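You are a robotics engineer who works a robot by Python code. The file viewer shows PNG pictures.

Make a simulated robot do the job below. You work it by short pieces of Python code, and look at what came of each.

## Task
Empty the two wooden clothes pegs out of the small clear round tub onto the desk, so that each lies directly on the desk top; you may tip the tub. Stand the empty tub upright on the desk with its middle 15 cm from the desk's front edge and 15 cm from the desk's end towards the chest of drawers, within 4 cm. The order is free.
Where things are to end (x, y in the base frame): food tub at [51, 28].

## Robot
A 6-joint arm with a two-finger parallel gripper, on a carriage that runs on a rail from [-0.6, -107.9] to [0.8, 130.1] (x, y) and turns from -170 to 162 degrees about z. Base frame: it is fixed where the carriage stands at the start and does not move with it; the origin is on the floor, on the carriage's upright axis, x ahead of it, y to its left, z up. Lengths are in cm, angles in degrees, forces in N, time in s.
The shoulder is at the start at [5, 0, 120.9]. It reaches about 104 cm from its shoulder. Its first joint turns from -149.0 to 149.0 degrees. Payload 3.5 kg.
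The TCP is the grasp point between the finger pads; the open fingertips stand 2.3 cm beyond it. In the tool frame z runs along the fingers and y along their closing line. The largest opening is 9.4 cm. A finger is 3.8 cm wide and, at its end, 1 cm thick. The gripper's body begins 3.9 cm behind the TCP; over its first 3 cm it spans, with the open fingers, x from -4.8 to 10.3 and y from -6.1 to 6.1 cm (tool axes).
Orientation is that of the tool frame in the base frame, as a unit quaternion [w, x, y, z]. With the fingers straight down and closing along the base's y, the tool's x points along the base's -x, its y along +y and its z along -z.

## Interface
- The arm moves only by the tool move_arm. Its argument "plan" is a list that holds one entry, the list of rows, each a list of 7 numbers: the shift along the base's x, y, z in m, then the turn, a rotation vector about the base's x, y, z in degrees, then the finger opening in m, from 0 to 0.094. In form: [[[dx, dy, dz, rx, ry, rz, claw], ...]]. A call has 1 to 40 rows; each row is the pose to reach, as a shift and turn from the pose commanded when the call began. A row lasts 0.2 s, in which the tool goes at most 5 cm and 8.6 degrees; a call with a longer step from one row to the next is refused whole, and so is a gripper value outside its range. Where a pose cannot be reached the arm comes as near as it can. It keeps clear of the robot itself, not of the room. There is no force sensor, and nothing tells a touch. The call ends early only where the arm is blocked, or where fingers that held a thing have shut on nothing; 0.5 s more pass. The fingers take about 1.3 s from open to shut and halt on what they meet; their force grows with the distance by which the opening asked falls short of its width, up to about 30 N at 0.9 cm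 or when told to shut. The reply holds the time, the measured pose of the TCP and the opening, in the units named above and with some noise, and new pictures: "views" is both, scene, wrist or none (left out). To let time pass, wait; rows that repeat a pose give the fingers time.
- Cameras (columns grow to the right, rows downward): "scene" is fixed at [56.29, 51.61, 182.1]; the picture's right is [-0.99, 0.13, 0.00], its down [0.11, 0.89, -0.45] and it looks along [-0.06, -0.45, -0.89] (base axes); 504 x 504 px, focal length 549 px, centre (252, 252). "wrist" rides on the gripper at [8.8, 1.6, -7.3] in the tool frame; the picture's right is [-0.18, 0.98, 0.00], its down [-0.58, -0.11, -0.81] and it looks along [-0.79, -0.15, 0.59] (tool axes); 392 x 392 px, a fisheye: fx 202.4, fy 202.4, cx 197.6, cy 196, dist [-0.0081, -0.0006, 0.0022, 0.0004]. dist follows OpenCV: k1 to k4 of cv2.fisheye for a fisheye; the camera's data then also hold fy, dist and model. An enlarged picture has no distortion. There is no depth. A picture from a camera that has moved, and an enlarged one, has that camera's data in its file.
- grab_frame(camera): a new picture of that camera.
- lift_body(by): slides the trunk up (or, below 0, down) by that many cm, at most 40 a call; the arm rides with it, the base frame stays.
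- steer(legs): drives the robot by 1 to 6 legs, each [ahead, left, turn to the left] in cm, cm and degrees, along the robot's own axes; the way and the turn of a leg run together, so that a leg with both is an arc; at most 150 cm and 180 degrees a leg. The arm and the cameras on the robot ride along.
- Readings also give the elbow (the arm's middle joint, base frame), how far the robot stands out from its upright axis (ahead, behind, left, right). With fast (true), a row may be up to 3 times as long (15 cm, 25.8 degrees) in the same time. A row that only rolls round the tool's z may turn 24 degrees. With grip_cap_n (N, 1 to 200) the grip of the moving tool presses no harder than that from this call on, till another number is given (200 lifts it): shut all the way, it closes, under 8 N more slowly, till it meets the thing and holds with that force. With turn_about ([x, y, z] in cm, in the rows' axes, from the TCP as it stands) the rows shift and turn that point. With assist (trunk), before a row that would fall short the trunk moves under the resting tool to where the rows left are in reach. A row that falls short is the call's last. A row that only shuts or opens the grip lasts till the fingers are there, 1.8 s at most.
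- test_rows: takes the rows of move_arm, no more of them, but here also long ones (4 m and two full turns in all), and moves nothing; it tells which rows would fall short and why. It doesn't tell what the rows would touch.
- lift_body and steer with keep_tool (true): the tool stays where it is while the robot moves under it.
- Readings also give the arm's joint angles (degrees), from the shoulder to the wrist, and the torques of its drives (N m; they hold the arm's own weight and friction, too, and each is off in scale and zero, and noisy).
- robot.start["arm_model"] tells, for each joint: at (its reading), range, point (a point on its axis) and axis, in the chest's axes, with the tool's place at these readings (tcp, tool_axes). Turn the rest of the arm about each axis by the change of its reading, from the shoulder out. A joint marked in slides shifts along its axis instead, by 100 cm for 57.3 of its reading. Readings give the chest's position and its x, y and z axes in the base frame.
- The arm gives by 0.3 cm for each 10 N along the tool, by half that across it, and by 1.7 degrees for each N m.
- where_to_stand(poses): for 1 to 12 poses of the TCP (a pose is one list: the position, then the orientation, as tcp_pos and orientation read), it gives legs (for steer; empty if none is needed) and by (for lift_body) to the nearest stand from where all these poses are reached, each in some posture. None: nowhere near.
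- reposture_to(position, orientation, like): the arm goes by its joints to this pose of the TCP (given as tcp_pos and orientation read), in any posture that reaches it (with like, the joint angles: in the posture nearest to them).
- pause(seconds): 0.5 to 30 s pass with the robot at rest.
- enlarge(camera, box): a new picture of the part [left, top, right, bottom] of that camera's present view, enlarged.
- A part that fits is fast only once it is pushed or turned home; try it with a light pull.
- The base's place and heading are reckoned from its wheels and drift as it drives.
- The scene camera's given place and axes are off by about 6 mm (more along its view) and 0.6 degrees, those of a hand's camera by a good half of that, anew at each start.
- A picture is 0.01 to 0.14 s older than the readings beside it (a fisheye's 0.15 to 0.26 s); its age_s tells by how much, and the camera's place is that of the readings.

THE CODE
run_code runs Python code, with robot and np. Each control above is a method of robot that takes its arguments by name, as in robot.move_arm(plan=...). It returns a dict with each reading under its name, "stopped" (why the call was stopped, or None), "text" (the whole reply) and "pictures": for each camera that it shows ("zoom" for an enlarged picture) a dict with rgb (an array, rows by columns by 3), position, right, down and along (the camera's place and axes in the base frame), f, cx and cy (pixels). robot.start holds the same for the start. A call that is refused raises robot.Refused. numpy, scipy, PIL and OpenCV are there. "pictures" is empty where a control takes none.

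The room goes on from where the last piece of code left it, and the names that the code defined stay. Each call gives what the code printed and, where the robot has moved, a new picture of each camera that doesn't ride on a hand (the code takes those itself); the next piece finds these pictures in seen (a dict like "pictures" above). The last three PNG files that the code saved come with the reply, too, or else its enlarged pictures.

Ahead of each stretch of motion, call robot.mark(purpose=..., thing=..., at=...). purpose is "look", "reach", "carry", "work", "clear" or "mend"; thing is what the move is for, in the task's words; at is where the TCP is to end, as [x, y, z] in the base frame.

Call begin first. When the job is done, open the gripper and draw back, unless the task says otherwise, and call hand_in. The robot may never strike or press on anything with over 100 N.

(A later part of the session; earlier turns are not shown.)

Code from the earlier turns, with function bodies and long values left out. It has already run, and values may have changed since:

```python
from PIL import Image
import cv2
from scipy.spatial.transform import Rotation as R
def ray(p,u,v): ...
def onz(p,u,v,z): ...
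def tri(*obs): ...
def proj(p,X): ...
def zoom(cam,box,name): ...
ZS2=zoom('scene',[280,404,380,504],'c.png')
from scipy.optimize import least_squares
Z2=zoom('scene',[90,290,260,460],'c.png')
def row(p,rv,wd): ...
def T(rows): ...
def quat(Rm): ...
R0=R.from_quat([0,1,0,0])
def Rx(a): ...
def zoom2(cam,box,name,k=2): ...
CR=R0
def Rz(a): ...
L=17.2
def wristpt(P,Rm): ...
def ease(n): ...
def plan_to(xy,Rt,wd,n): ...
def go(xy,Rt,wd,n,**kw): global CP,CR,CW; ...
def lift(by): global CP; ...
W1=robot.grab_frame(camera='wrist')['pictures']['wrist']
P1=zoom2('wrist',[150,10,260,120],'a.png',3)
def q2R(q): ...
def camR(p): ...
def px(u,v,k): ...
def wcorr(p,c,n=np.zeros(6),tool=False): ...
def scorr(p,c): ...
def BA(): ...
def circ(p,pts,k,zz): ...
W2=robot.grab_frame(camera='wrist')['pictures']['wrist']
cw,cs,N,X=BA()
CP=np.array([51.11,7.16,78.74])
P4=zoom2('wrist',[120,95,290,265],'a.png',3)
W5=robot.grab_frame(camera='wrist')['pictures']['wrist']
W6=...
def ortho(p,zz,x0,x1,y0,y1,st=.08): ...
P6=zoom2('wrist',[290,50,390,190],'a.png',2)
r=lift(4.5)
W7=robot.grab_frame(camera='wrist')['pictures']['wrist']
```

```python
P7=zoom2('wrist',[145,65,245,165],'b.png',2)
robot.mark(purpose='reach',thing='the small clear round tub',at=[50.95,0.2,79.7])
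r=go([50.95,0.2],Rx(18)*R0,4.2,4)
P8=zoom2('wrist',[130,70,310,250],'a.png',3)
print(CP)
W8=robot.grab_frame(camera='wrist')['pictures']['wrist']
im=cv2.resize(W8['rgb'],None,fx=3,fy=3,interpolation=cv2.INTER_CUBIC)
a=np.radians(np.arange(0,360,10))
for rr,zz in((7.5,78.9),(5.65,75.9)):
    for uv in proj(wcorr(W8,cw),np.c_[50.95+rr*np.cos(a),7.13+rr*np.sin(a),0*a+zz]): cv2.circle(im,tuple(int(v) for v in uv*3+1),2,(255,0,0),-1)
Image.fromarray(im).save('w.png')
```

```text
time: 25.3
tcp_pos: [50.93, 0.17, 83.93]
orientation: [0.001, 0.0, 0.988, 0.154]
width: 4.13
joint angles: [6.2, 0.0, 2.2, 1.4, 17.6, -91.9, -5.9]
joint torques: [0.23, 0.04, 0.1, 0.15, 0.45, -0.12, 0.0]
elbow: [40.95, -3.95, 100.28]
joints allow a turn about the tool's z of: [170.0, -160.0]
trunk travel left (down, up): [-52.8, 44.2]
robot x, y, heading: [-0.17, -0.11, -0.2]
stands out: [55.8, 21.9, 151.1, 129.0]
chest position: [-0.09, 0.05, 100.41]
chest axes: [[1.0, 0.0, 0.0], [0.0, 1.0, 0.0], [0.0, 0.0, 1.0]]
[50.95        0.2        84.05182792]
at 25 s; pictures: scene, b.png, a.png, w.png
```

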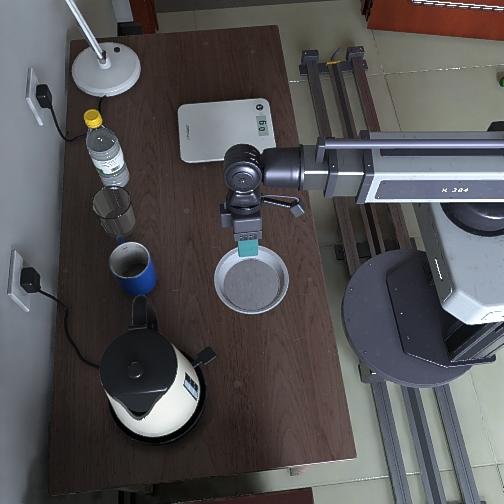

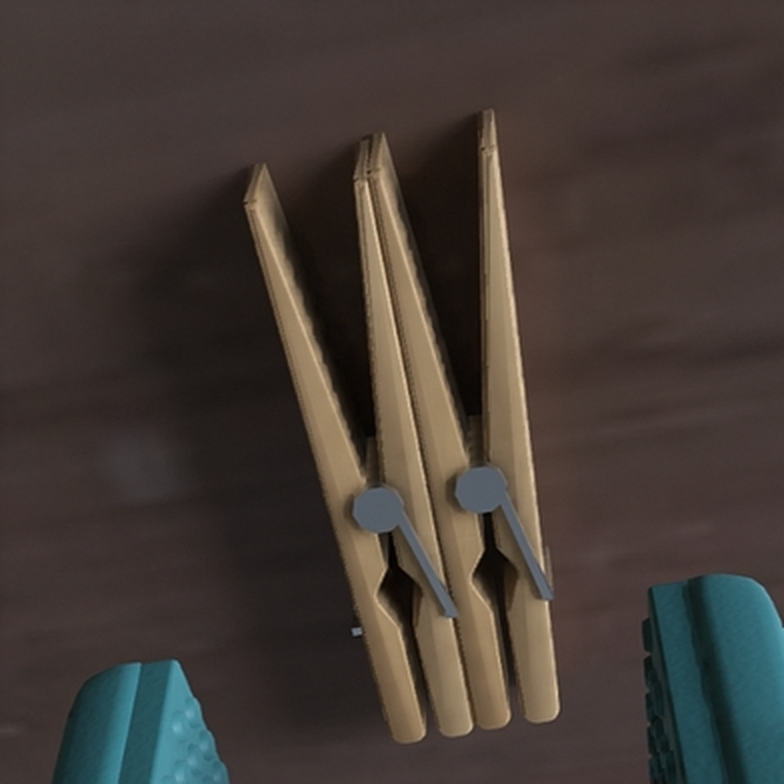

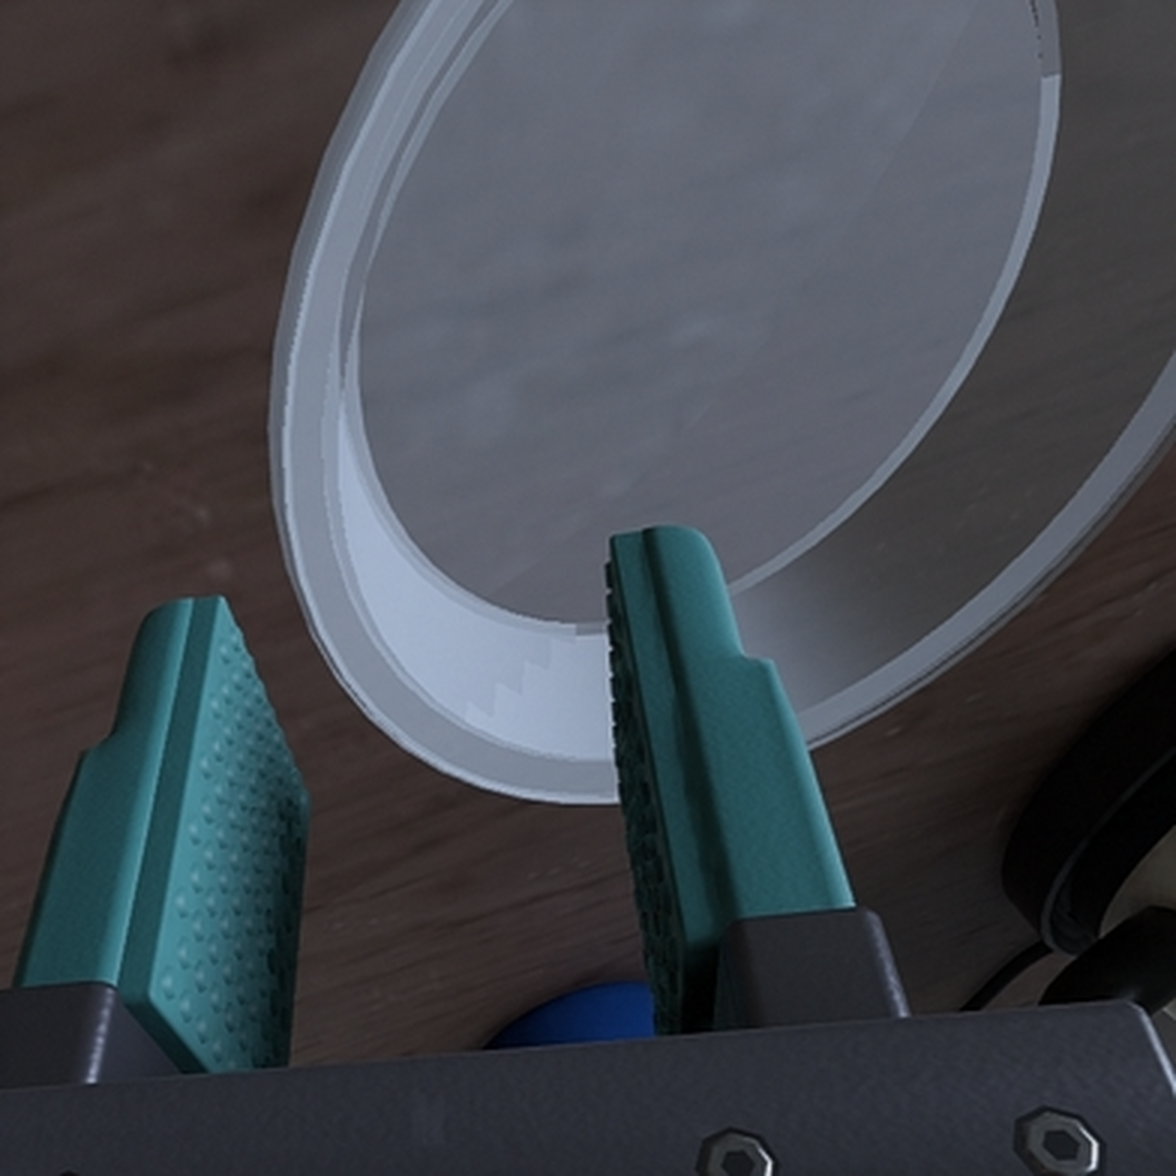

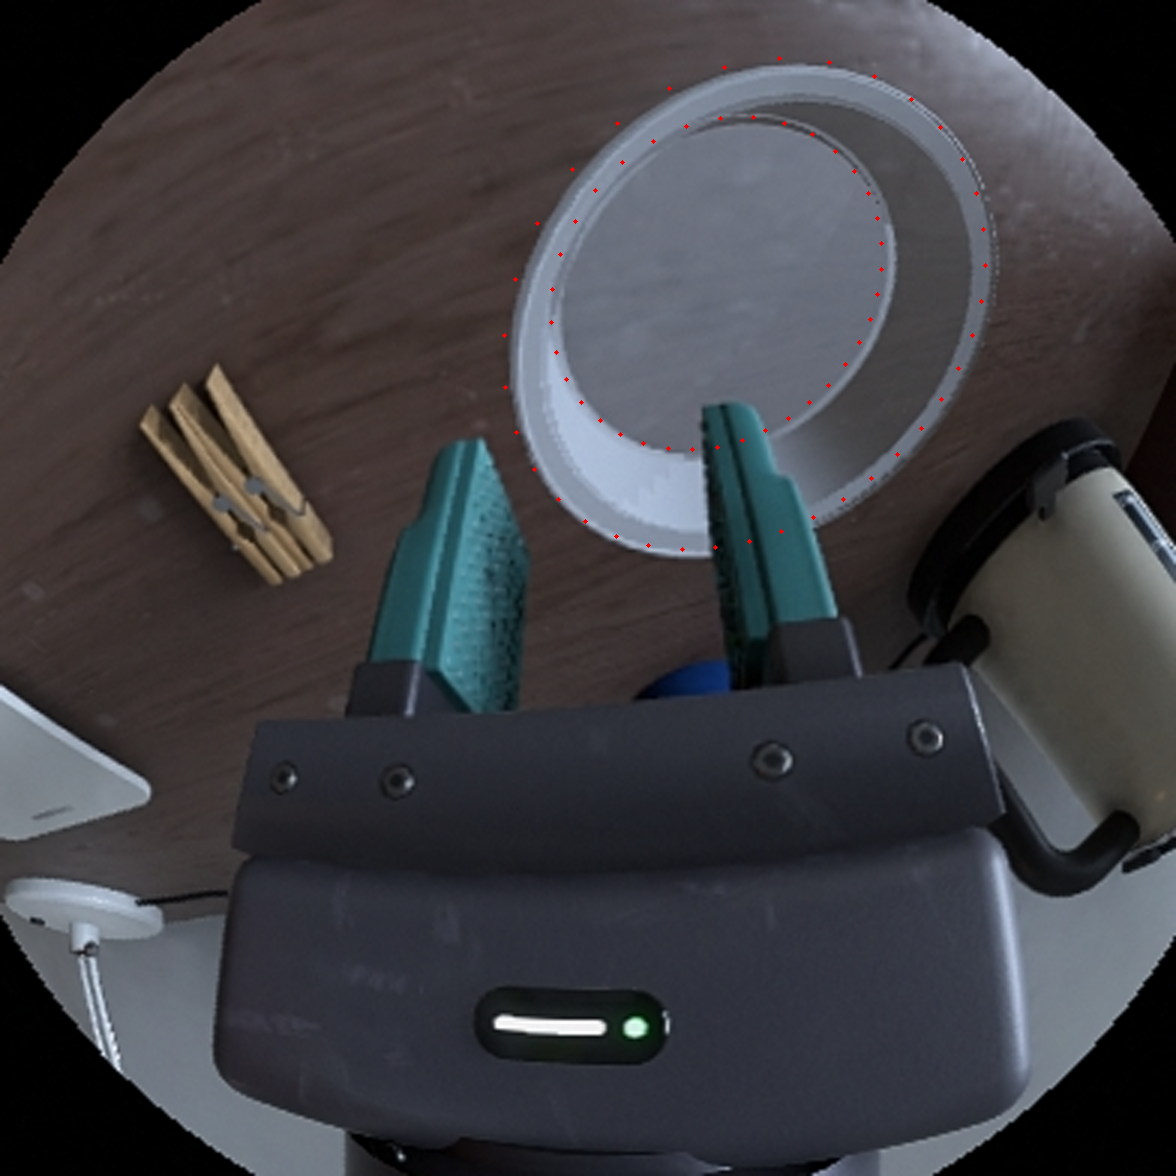

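```python
robot.mark(purpose='reach',thing='the small clear round tub',at=[50.95,0.2,79.85])
r=lift(-4.15)
if not r['stopped']:
    r=robot.move_arm(plan=[[[0,0,0,0,0,0,0.0]]],grip_cap_n=15);print(r['text']);CW=0
def overlay(cx,cy,dz,name):
    W=robot.grab_frame(camera='wrist')['pictures']['wrist']
    im=cv2.resize(W['rgb'],None,fx=3,fy=3,interpolation=cv2.INTER_CUBIC)
    for rr,zz in((7.5,78.9),(5.65,75.9)):
        for uv in proj(wcorr(W,cw),np.c_[cx+rr*np.cos(a),cy+rr*np.sin(a),0*a+zz+dz]): cv2.circle(im,tuple(int(v) for v in uv*3+1),2,(255,0,0),-1)
    Image.fromarray(im).save(name);return W
W9=overlay(51.1,7.35,0,'w.png')
```

```text
time: 26.3
tcp_pos: [50.92, 0.19, 79.64]
orientation: [0.0, 0.0, 0.988, 0.156]
width: 4.13
joint angles: [6.3, 0.0, 2.2, 1.4, 17.8, -91.9, -6.0]
joint torques: [0.04, 0.05, -0.11, -0.05, 0.37, -0.05, 0.02]
elbow: [40.91, -4.01, 95.9]
trunk travel left (down, up): [-48.7, 48.3]
robot x, y, heading: [-0.17, -0.11, -0.2]
stands out: [55.8, 21.9, 151.1, 129.0]
chest position: [0.05, -0.02, 96.03]
chest axes: [[1.0, 0.0, 0.0], [0.0, 1.0, 0.0], [0.0, 0.0, 1.0]]
time: 28.2
tcp_pos: [50.99, 0.31, 79.87]
orientation: [0.002, 0.0, 0.987, 0.158]
width: 1.25
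joint angles: [6.4, 0.0, 2.1, 1.4, 18.1, -91.8, -6.1]
joint torques: [0.37, 0.08, -0.32, -0.43, 0.26, -0.04, -0.01]
elbow: [40.97, -4.19, 96.39]
joints allow a turn about the tool's z of: [170.0, -160.0]
trunk travel left (down, up): [-48.7, 48.3]
robot x, y, heading: [-0.17, -0.11, -0.2]
stands out: [55.7, 21.8, 151.1, 129.0]
chest position: [0.0, -0.06, 96.26]
chest axes: [[1.0, 0.0, 0.0], [0.0, 1.0, 0.0], [0.0, 0.0, 1.0]]
at 28 s; pictures: scene, w.png
```

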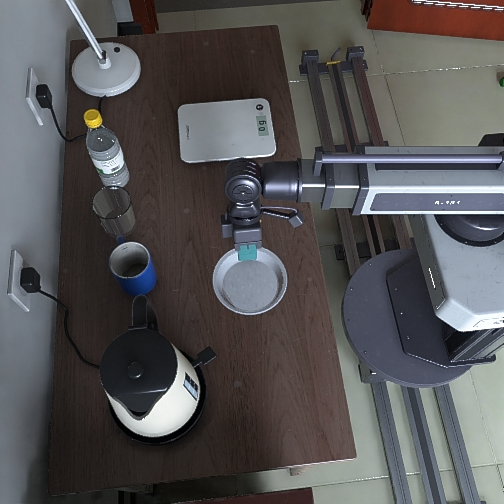

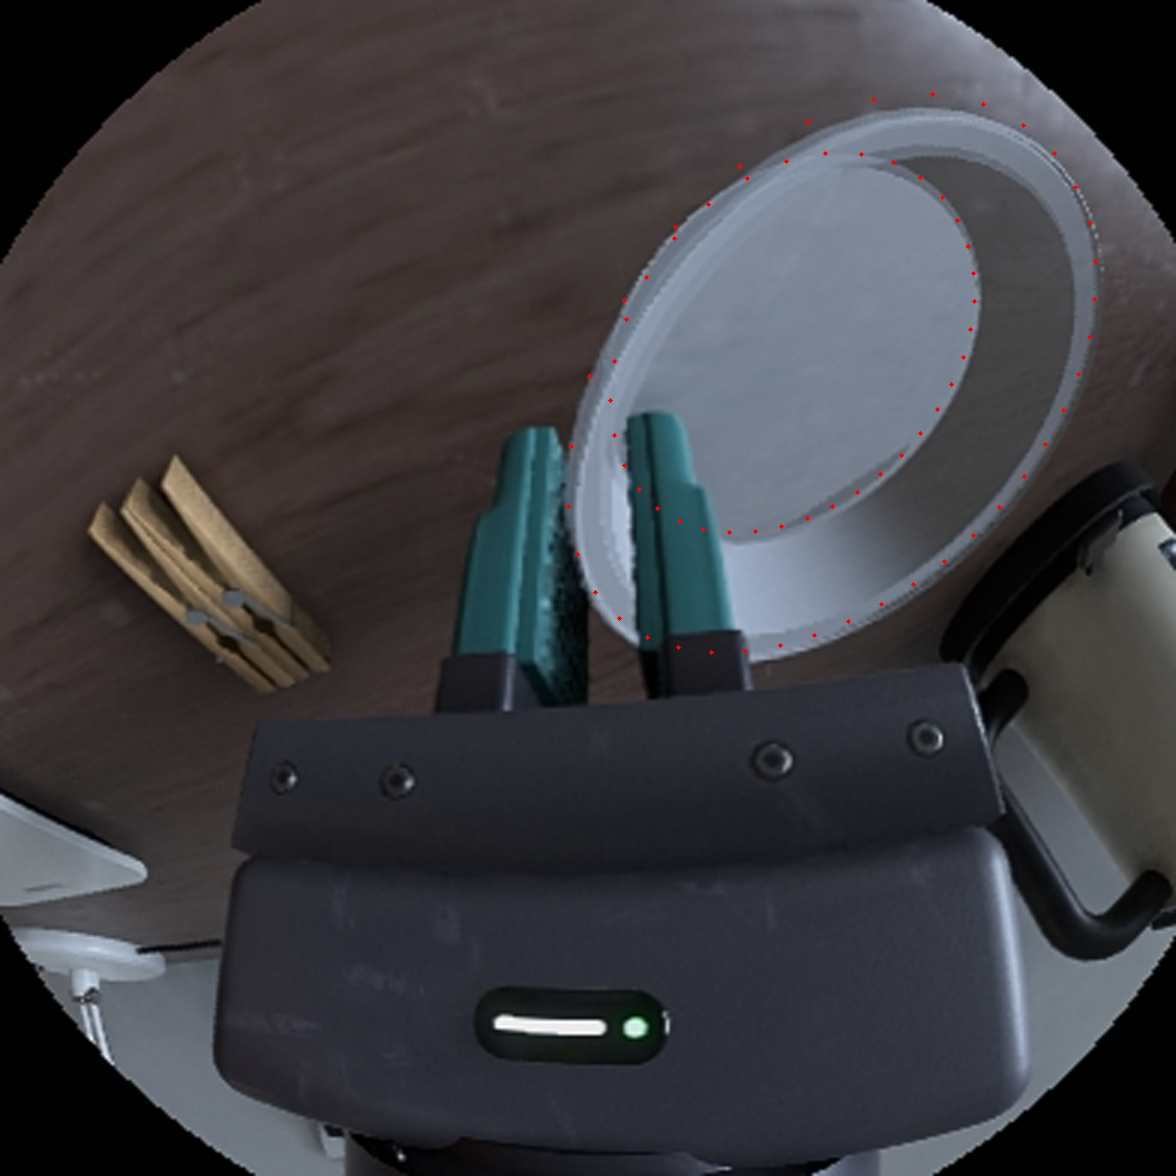

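```python
robot.mark(purpose='carry',thing='the small clear round tub',at=[50.6,20.8,79.9])
r=lift(3.0)
W10=overlay(51.35,7.4,3.0,'w.png')
```

```text
time: 29.3
tcp_pos: [51.04, 0.21, 82.93]
orientation: [0.002, 0.0, 0.988, 0.157]
width: 1.06
joint angles: [6.4, 0.0, 2.1, 1.4, 18.0, -91.9, -6.1]
joint torques: [0.51, 0.02, -0.18, -0.08, 0.33, -0.03, 0.0]
elbow: [40.88, -4.09, 99.14]
trunk travel left (down, up): [-51.7, 45.3]
robot x, y, heading: [-0.17, -0.11, -0.2]
stands out: [55.7, 21.8, 151.1, 129.0]
chest position: [0.04, 0.05, 99.27]
chest axes: [[1.0, 0.0, 0.0001], [0.0, 1.0, 0.0], [-0.0001, 0.0, 1.0]]
at 29 s; pictures: scene, w.png
```

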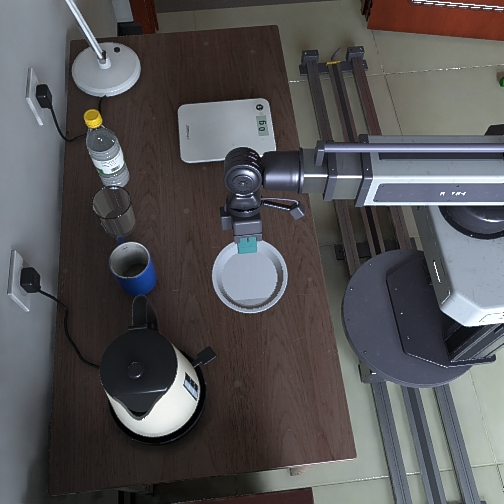

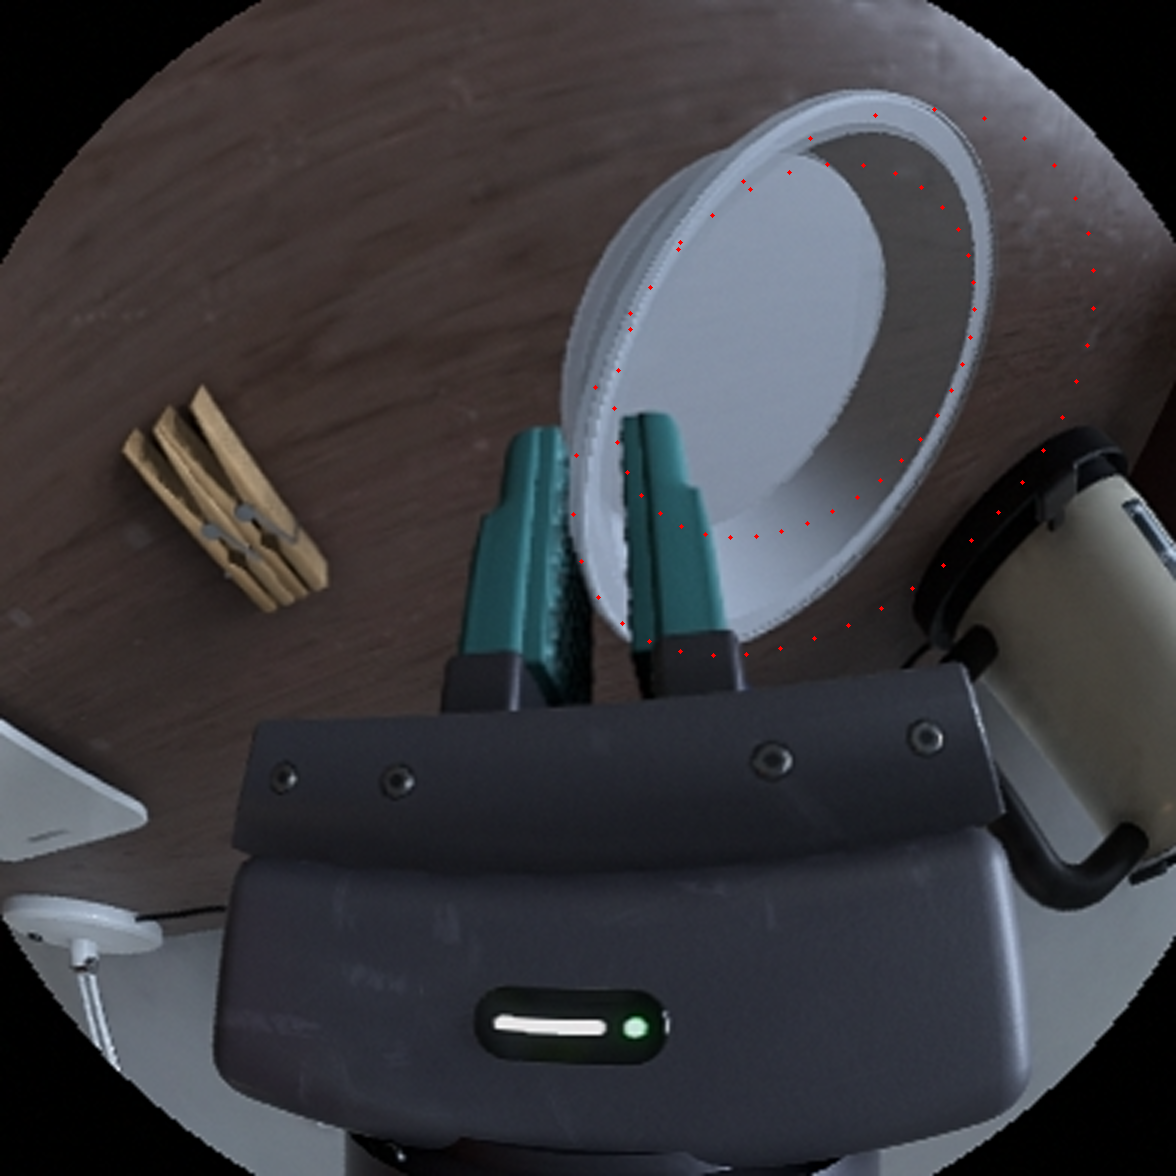

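```python
P10=zoom2('wrist',[160,100,250,190],'a.png',2)
Z10=zoom2('scene',[205,228,295,318],'b.png',2)
aa=np.radians(np.arange(0,360,.5))
def fit_tub(obs,x0):
    def res(x):
        Rm=R.from_rotvec([x[3],x[4],0],degrees=True);out=[]
        for p,k,rr,dz,pts in obs:
            uv=proj(p,x[:3]+Rm.apply(np.c_[rr*np.cos(aa),rr*np.sin(aa),0*aa+dz]))
            for q in pts:
                q=np.array(px(*q,k));i=np.argmin(np.hypot(*(uv-q).T));t=uv[(i+1)%len(aa)]-uv[i-1];t/=np.linalg.norm(t)
                d=q-uv[i];out.append(t[0]*d[1]-t[1]*d[0])
        return np.array(out)
    f=least_squares(res,x0,diff_step=1e-4);return f.x.round(2),np.abs(f.fun).max().round(2)
q9=wcorr(W9,cw);q10=wcorr(W10,cw)
print(fit_tub([(q9,3,7.5,0,[(930,108),(1040,140),(1100,250),(1075,400),(1000,516),(880,614),(760,660),(600,607),(573,510),(820,133)]),(q9,3,5.65,-3,[(920,180),(980,290),(940,420),(850,505),(745,543)])],[51.3,7.4,78.9,1,1]))
print(fit_tub([(q10,3,7.5,0,[(870,89),(950,120),(995,250),(975,390),(920,500),(830,590),(745,641),(600,610),(573,510),(770,125)]),(q10,3,5.65,-3,[(830,168),(885,280),(850,395),(790,470)])],[51.3,7.4,80,-10,1]))
```

```text
(array([51.23,  7.32, 79.18, -0.27,  0.31]), np.float64(0.73))
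(array([ 51.27,   7.05,  80.5 , -14.65,  -0.29]), np.float64(3.16))
at 29 s; pictures: a.png, b.png
```

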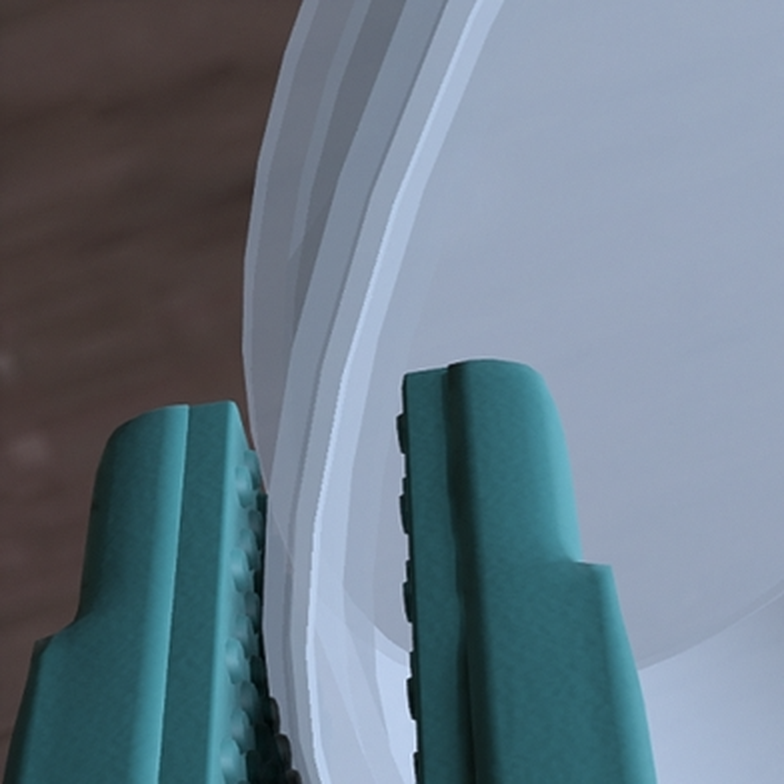

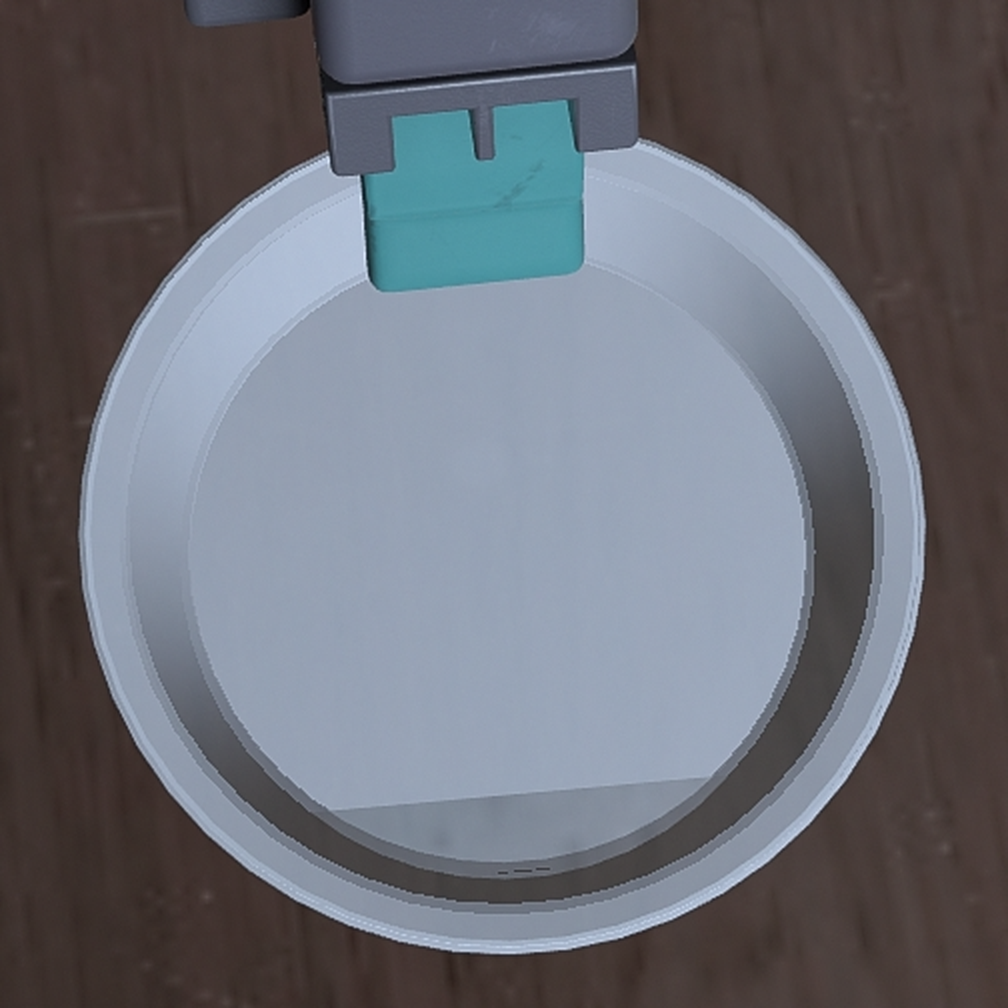

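```python
print('corner',onz(scorr(ZS2,cs),389,275,75.5))
for zz in (77,79,81): print('lever',[onz(scorr(Z2,cs),*q,zz).round(1) for q in [(375,196),(354,167)]])
print('lever tri',tri((scorr(Z2,cs),346,194),(wcorr(W8,cw),*px(1043,495,3))))
print('base',onz(scorr(Z2,cs),346,300,76.5))
def plan2(xy,Rt,wd,n,nr):
    W0_=wristpt(CP,CR);rv=(Rt*CR.inv()).as_rotvec();rows=[]
    er=np.r_[np.sin(np.arange(1,nr+1)/nr*np.pi/2),np.ones(n-nr)]
    for e,f in zip(ease(n),er):
        zz=W0_[2]+L*(R.from_rotvec(rv*f)*CR).apply([0,0,1])[2]
        P=np.r_[CP[:2]+(np.array(xy)-CP[:2])*e,zz]
        rows.append([float(v) for v in [*((P-CP)/100),*np.degrees(rv*f),wd/100]])
    return rows,P
rows,Pn=plan2([50.6,20.9],Rx(33)*R0,0,9,5)
print(np.round(rows,3),Pn,T(rows))
```

```text
corner [35.8614941  43.01124233 75.5       ]
lever [array([59.5, 21.8, 77. ]), array([60.7, 19.7, 77. ])]
lever [array([59.4, 22.4, 79. ]), array([60.6, 20.3, 79. ])]
lever [array([59.3, 22.9, 81. ]), array([60.5, 20.9, 81. ])]
lever tri (array([61.467767  , 22.0693867 , 79.96832767]), [np.float64(0.34732843596771185), np.float64(0.3473284359677186)])
base [61.88630936 28.15525899 76.5       ]
[[-0.0000e+00  7.0000e-03  5.0000e-03  4.6350e+00  0.0000e+00  0.0000e+00
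   0.0000e+00]
 [-0.0000e+00  2.6000e-02  1.0000e-02  8.8170e+00  0.0000e+00  0.0000e+00
   0.0000e+00]
 [-1.0000e-03  5.4000e-02  1.5000e-02  1.2135e+01  0.0000e+00  0.0000e+00
   0.0000e+00]
 [-1.0000e-03  8.6000e-02  1.8000e-02  1.4266e+01  0.0000e+00  0.0000e+00
   0.0000e+00]
 [-2.0000e-03  1.2100e-01  1.9000e-02  1.5000e+01  0.0000e+00  0.0000e+00
   0.0000e+00]
 [-3.0000e-03  1.5300e-01  1.9000e-02  1.5000e+01  0.0000e+00  0.0000e+00
   0.0000e+00]
 [-3.0000e-03  1.8100e-01  1.9000e-02  1.5000e+01  0.0000e+00  0.0000e+00
   0.0000e+00]
 [-3.0000e-03  2.0000e-01  1.9000e-02  1.5000e+01  0.0000e+00  0.0000e+00
   0.0000e+00]
 [-4.0000e-03  2.0700e-01  1.9000e-02  1.5000e+01  0.0000e+00  0.0000e+00
   0.0000e+00]] [50.6        20.9        84.83486623] every row is in reach
at 29 s; pictures: scene
```

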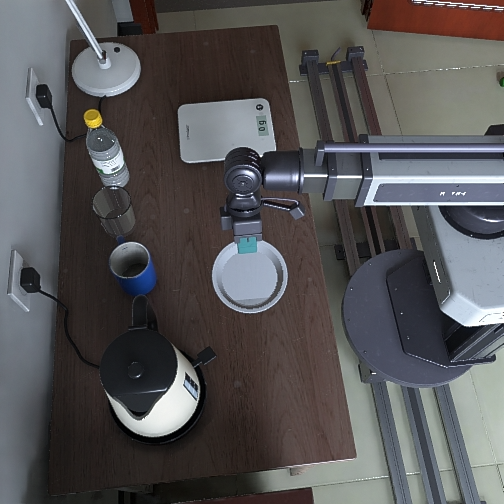

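```python
robot.mark(purpose='carry',thing='the small clear round tub',at=[50.6,20.9,79.9])
r=robot.move_arm(plan=[rows]);print(r['text']);CP=Pn;CR=Rx(33)*R0
W11=overlay(50.87,27.95,5.0,'w.png')
Z11=zoom2('scene',[215,320,315,420],'b.png',2)
```

```text
time: 31.6
tcp_pos: [50.69, 20.82, 84.8]
orientation: [0.001, 0.001, 0.96, 0.282]
width: 1.02
joint angles: [-14.3, 0.0, 2.4, 1.7, 31.9, -82.2, 12.2]
joint torques: [0.3, 0.06, 0.34, 0.29, 0.75, 0.15, -0.01]
elbow: [41.0, 9.03, 99.59]
joints allow a turn about the tool's z of: [160.0, -180.0]
trunk travel left (down, up): [-51.7, 45.3]
robot x, y, heading: [-0.17, -0.11, -0.2]
stands out: [55.4, 21.8, 151.1, 129.0]
chest position: [0.04, 0.05, 99.27]
chest axes: [[1.0, 0.0, 0.0], [0.0, 1.0, 0.0], [0.0, 0.0, 1.0]]
at 32 s; pictures: scene, w.png, b.png
```

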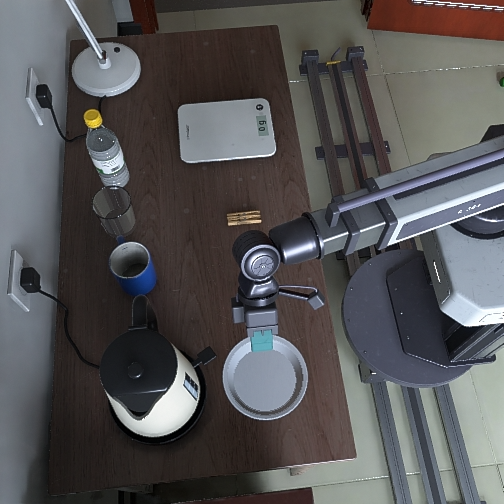

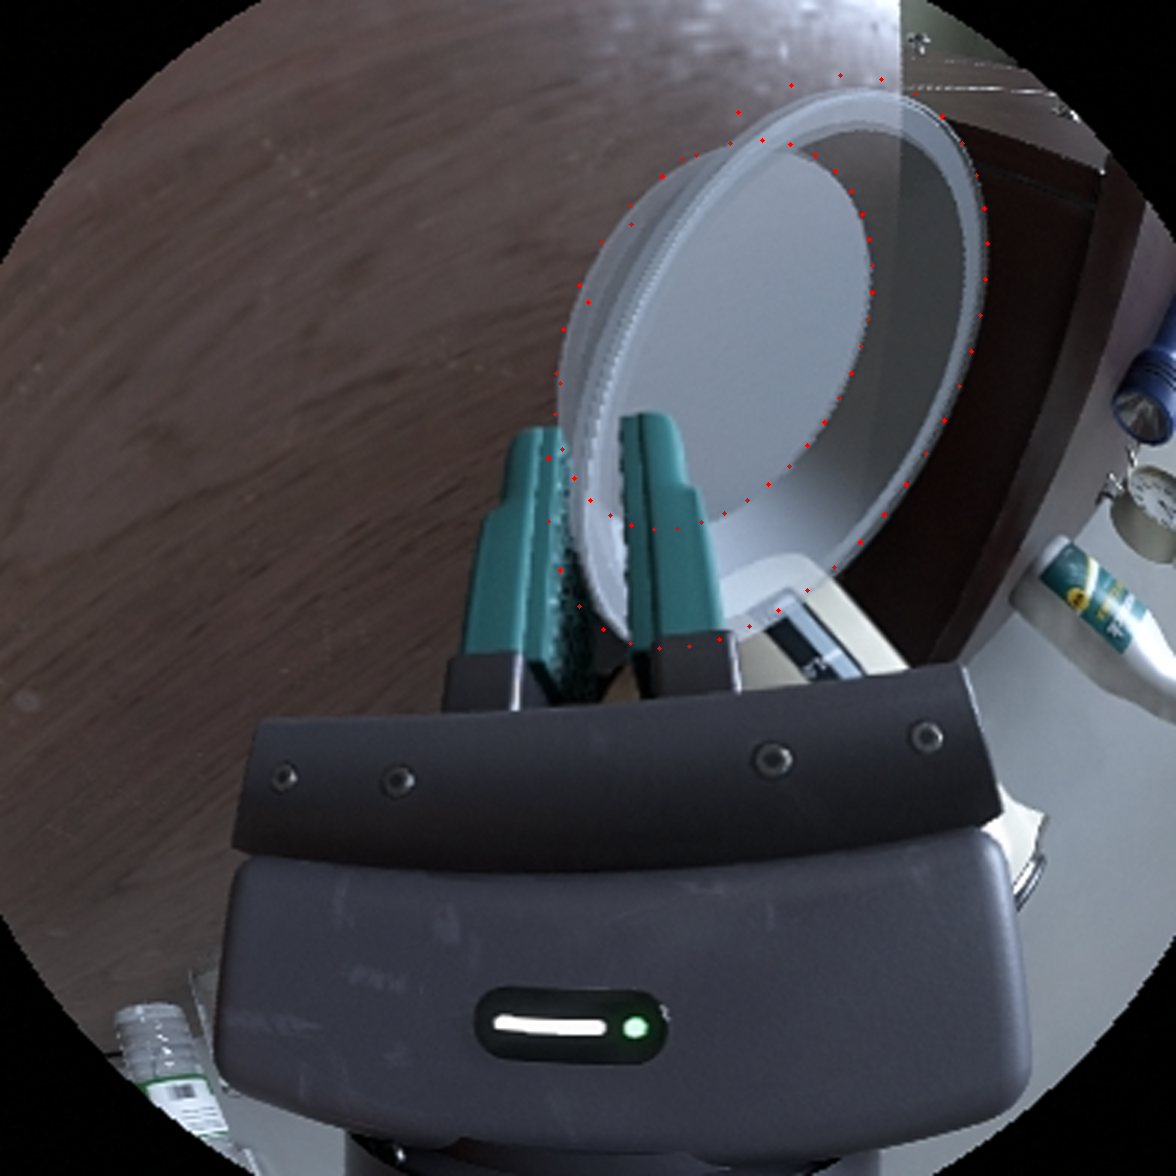

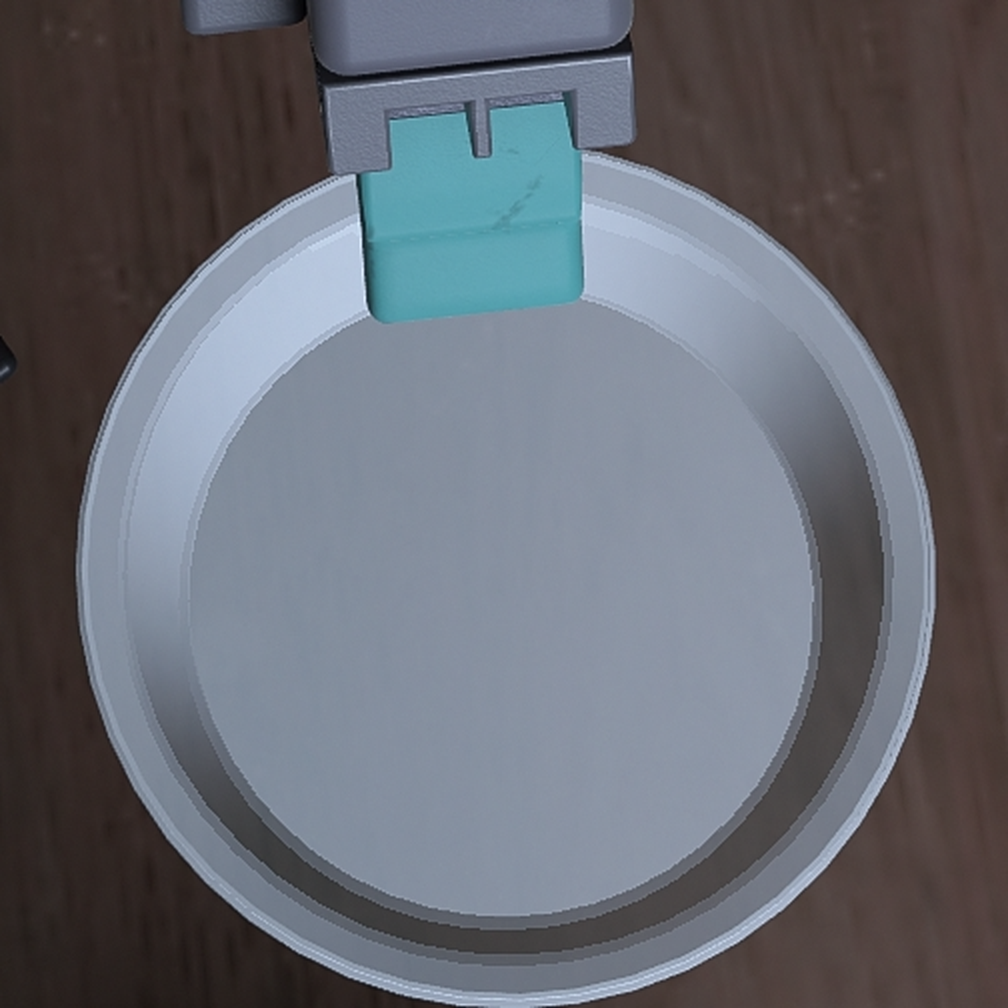

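```python
q11=wcorr(W11,cw)
print(fit_tub([(q11,3,7.5,0,[(865,88),(945,118),(988,250),(966,390),(912,500),(825,588),(745,638),(600,610),(573,510),(765,125)]),(q11,3,5.65,-3,[(825,168),(873,280),(840,395),(785,465)])],[51,28,84,-2,1]))
qs=scorr(Z11,cs)
print(fit_tub([(qs,2,7.56,0,[(77,570),(935,570),(510,1007),(340,179),(600,154),(200,274),(810,273),(200,883),(810,883)]),(qs,2,5.65,-3,[(190,610),(812,610),(505,917),(370,314),(585,301)])],[51,28,84,-2,1]))
```

```text
(array([ 5.110e+01,  2.822e+01,  8.405e+01, -1.560e+00,  6.000e-02]), np.float64(3.41))
(array([50.99, 28.18, 83.6 , -2.78,  0.57]), np.float64(1.84))
at 32 s; pictures: none, as the robot has not moved
```

```python
robot.mark(purpose='carry',thing='the small clear round tub',at=[50.6,20.9,80.05])
r=lift(-4.8)
robot.mark(purpose='clear',thing='the small clear round tub',at=[50.6,19.9,95])
r=robot.move_arm(plan=[[[0,0,0,0,0,0,0.033],[0,-0.005,0,0,0,0,0.033],[0,-0.01,0,0,0,0,0.033]]]);print(r['text']);CW=3.3;CP=CP+[0,-1,0]
W12=overlay(51,28.1,0,'w.png')
```

```text
time: 32.6
tcp_pos: [50.59, 20.86, 79.93]
orientation: [0.001, 0.0, 0.959, 0.284]
width: 1.01
joint angles: [-14.2, 0.0, 2.4, 1.7, 32.2, -82.2, 12.0]
joint torques: [0.2, 0.07, 0.0, -0.03, 0.62, 0.13, 0.02]
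elbow: [40.7, 9.17, 94.4]
trunk travel left (down, up): [-46.9, 50.1]
robot x, y, heading: [-0.17, -0.11, -0.2]
stands out: [55.4, 21.8, 151.1, 129.0]
chest position: [-0.03, 0.02, 94.41]
chest axes: [[1.0, 0.0, 0.0001], [0.0, 1.0, 0.0], [-0.0001, 0.0, 1.0]]
time: 34.3
tcp_pos: [50.57, 19.69, 80.01]
orientation: [0.001, 0.001, 0.958, 0.285]
width: 3.31
joint angles: [-12.9, 0.0, 2.3, 1.6, 32.4, -82.9, 10.9]
joint torques: [0.31, 0.01, -0.17, -0.23, 0.68, 0.08, 0.0]
elbow: [40.67, 8.05, 94.29]
joints allow a turn about the tool's z of: [160.0, -180.0]
trunk travel left (down, up): [-46.9, 50.1]
robot x, y, heading: [-0.17, -0.11, -0.2]
stands out: [55.4, 21.8, 151.1, 129.0]
chest position: [-0.02, 0.02, 94.38]
chest axes: [[1.0, 0.0, 0.0], [0.0, 1.0, 0.0], [0.0, 0.0, 1.0]]
at 34 s; pictures: scene, w.png
```

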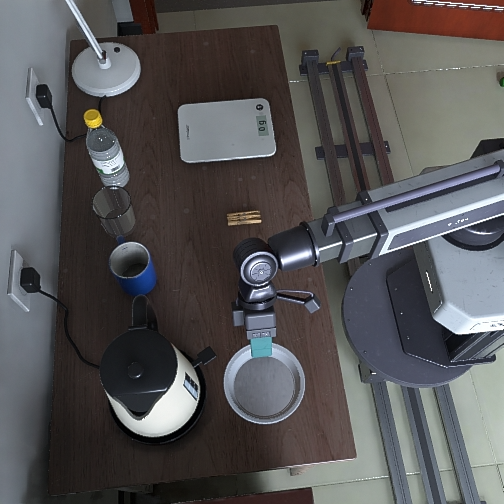

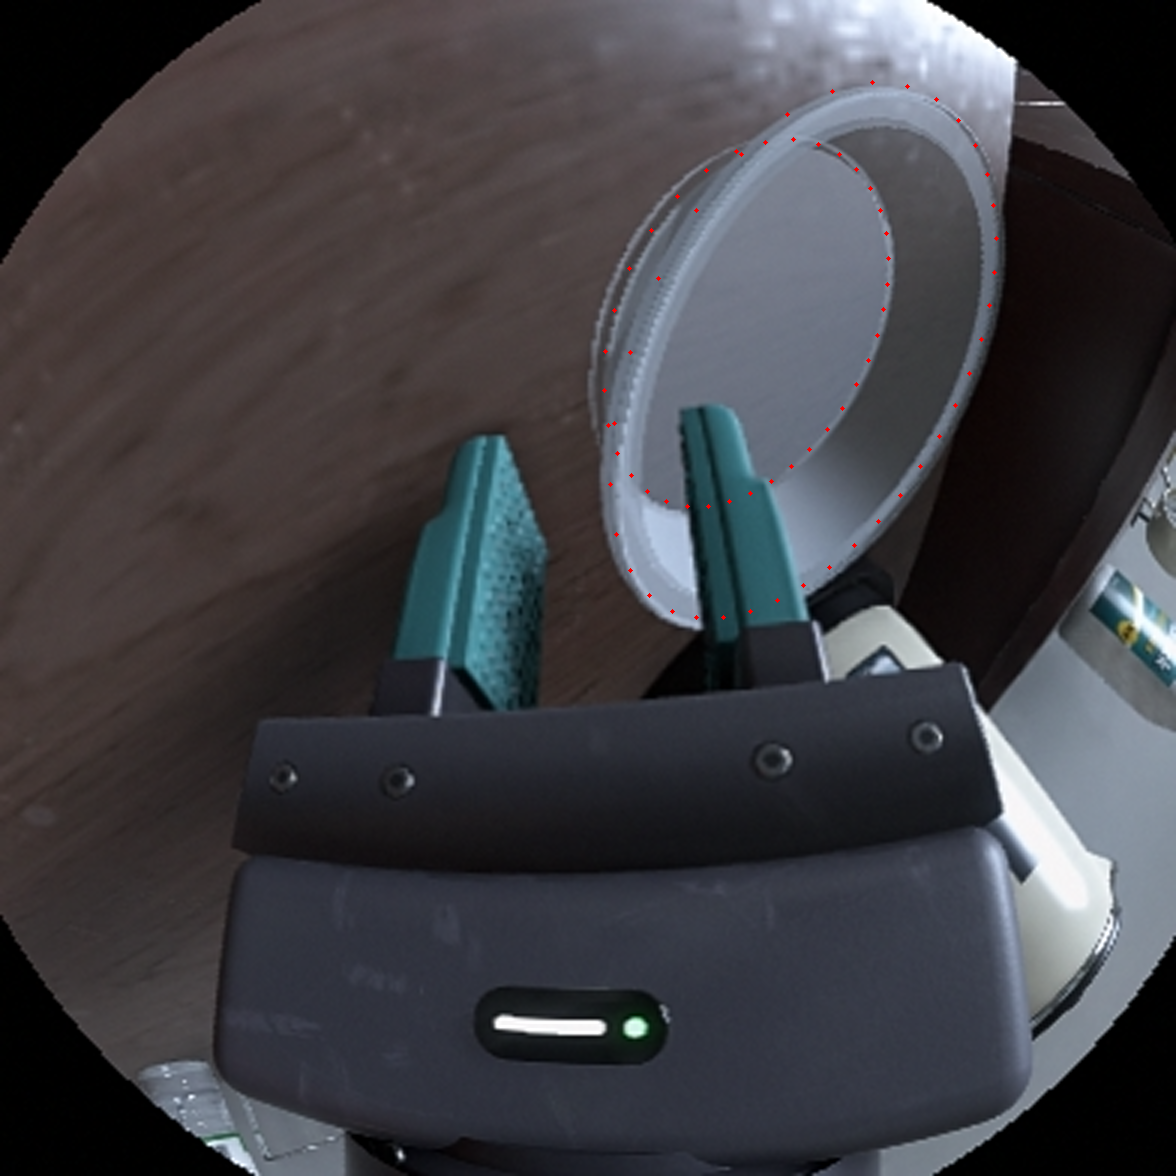

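```python
ZP=zoom2('scene',[202,176,286,260],'a.png',1)
robot.mark(purpose='clear',thing='the small clear round tub',at=[50.6,19.8,95])
r=lift(15)
ZE=zoom2('scene',[215,333,315,433],'b.png',2)
W13=overlay(51,28,0,'w.png')
print('target rim px',(proj(scorr(ZE,cs),[[51,28,78.9],[58.55,28,78.9],[43.45,28,78.9],[51,35.55,78.9],[51,20.45,78.9]])*2).round())
```

```text
time: 36.5
tcp_pos: [50.65, 19.98, 94.94]
orientation: [0.001, 0.0, 0.959, 0.283]
width: 3.31
joint angles: [-13.0, 0.0, 2.3, 1.6, 32.2, -82.8, 11.0]
joint torques: [0.39, 0.06, -0.34, 0.07, 0.72, 0.11, -0.01]
elbow: [40.71, 8.48, 109.4]
trunk travel left (down, up): [-61.9, 35.1]
robot x, y, heading: [-0.17, -0.11, -0.2]
stands out: [55.4, 21.8, 151.1, 129.0]
chest position: [0.04, -0.02, 109.38]
chest axes: [[1.0, 0.0, 0.0], [0.0, 1.0, 0.0], [0.0, 0.0, 1.0]]
target rim px [[496. 484.]
 [ 88. 530.]
 [902. 438.]
 [548. 905.]
 [448.  89.]]
at 37 s; pictures: scene, a.png, b.png, w.png
```

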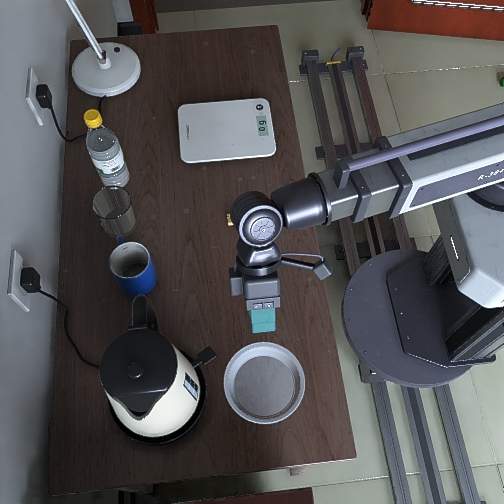

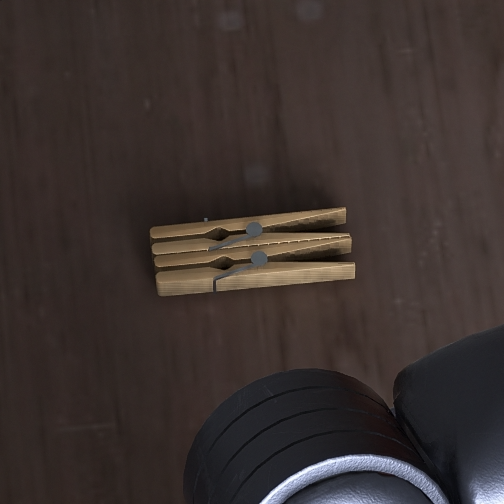

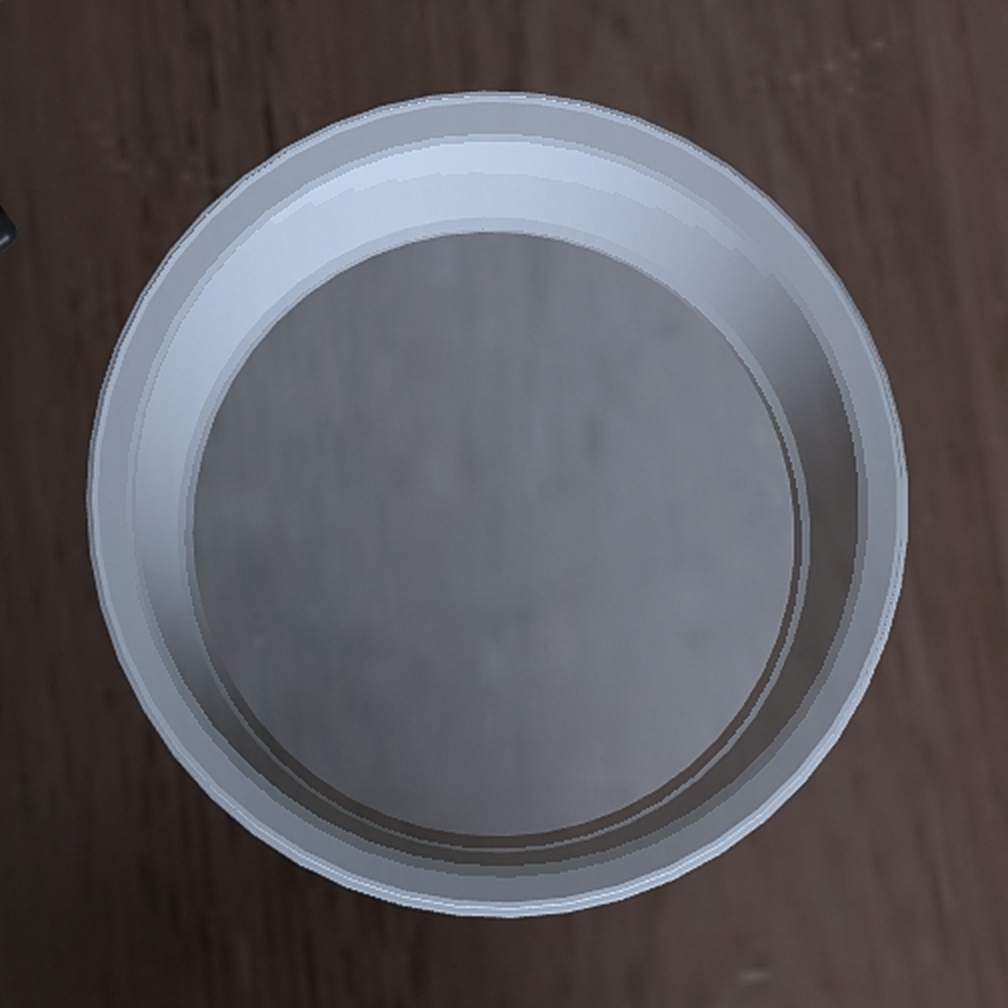

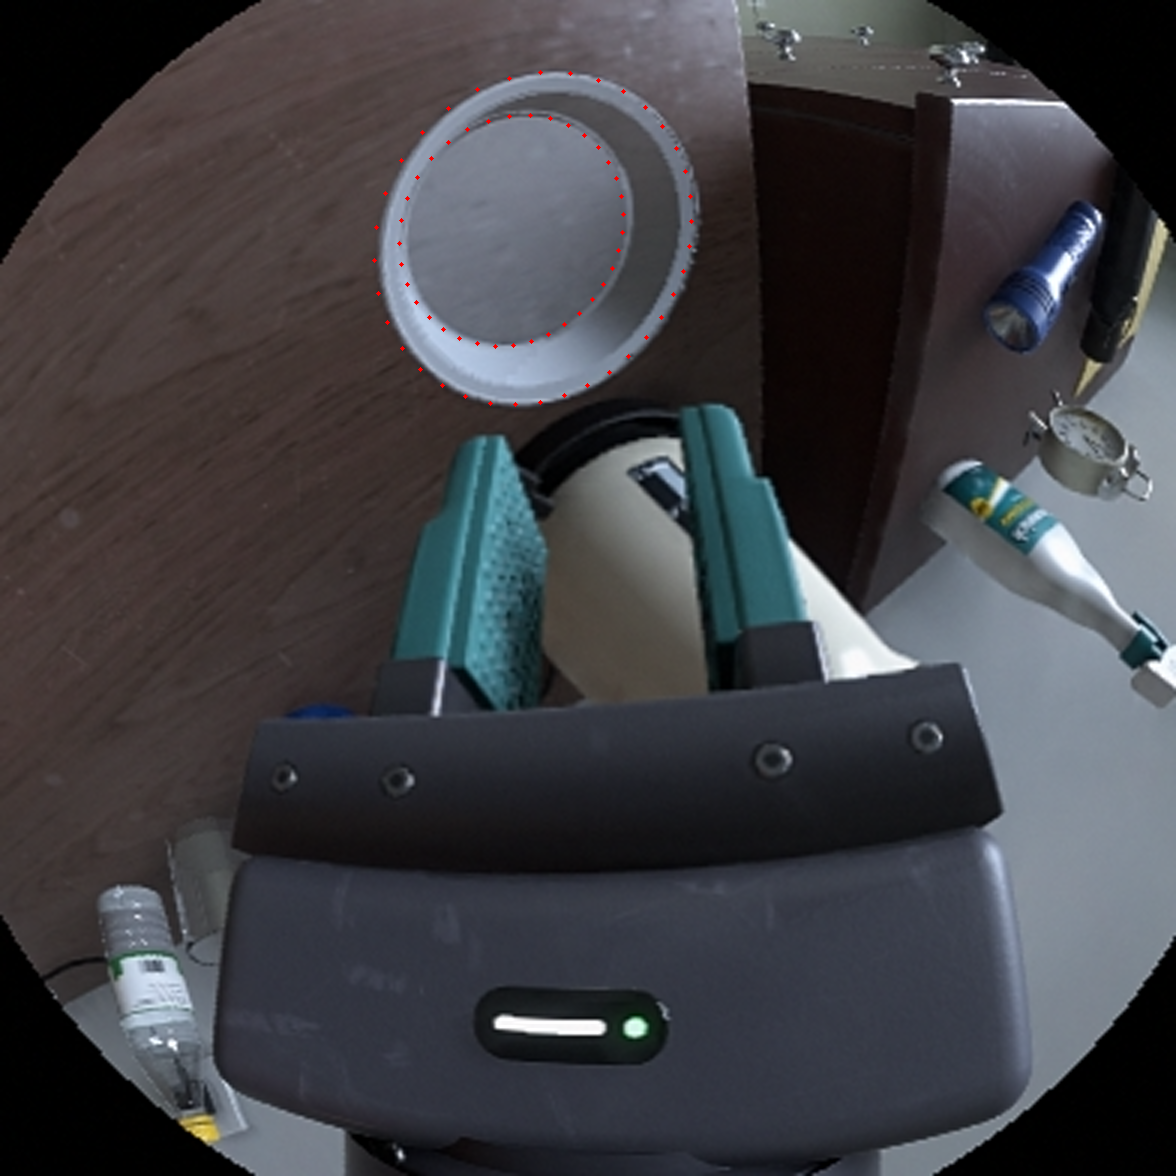

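Request:
hand_in()

```text
Handed in.
```

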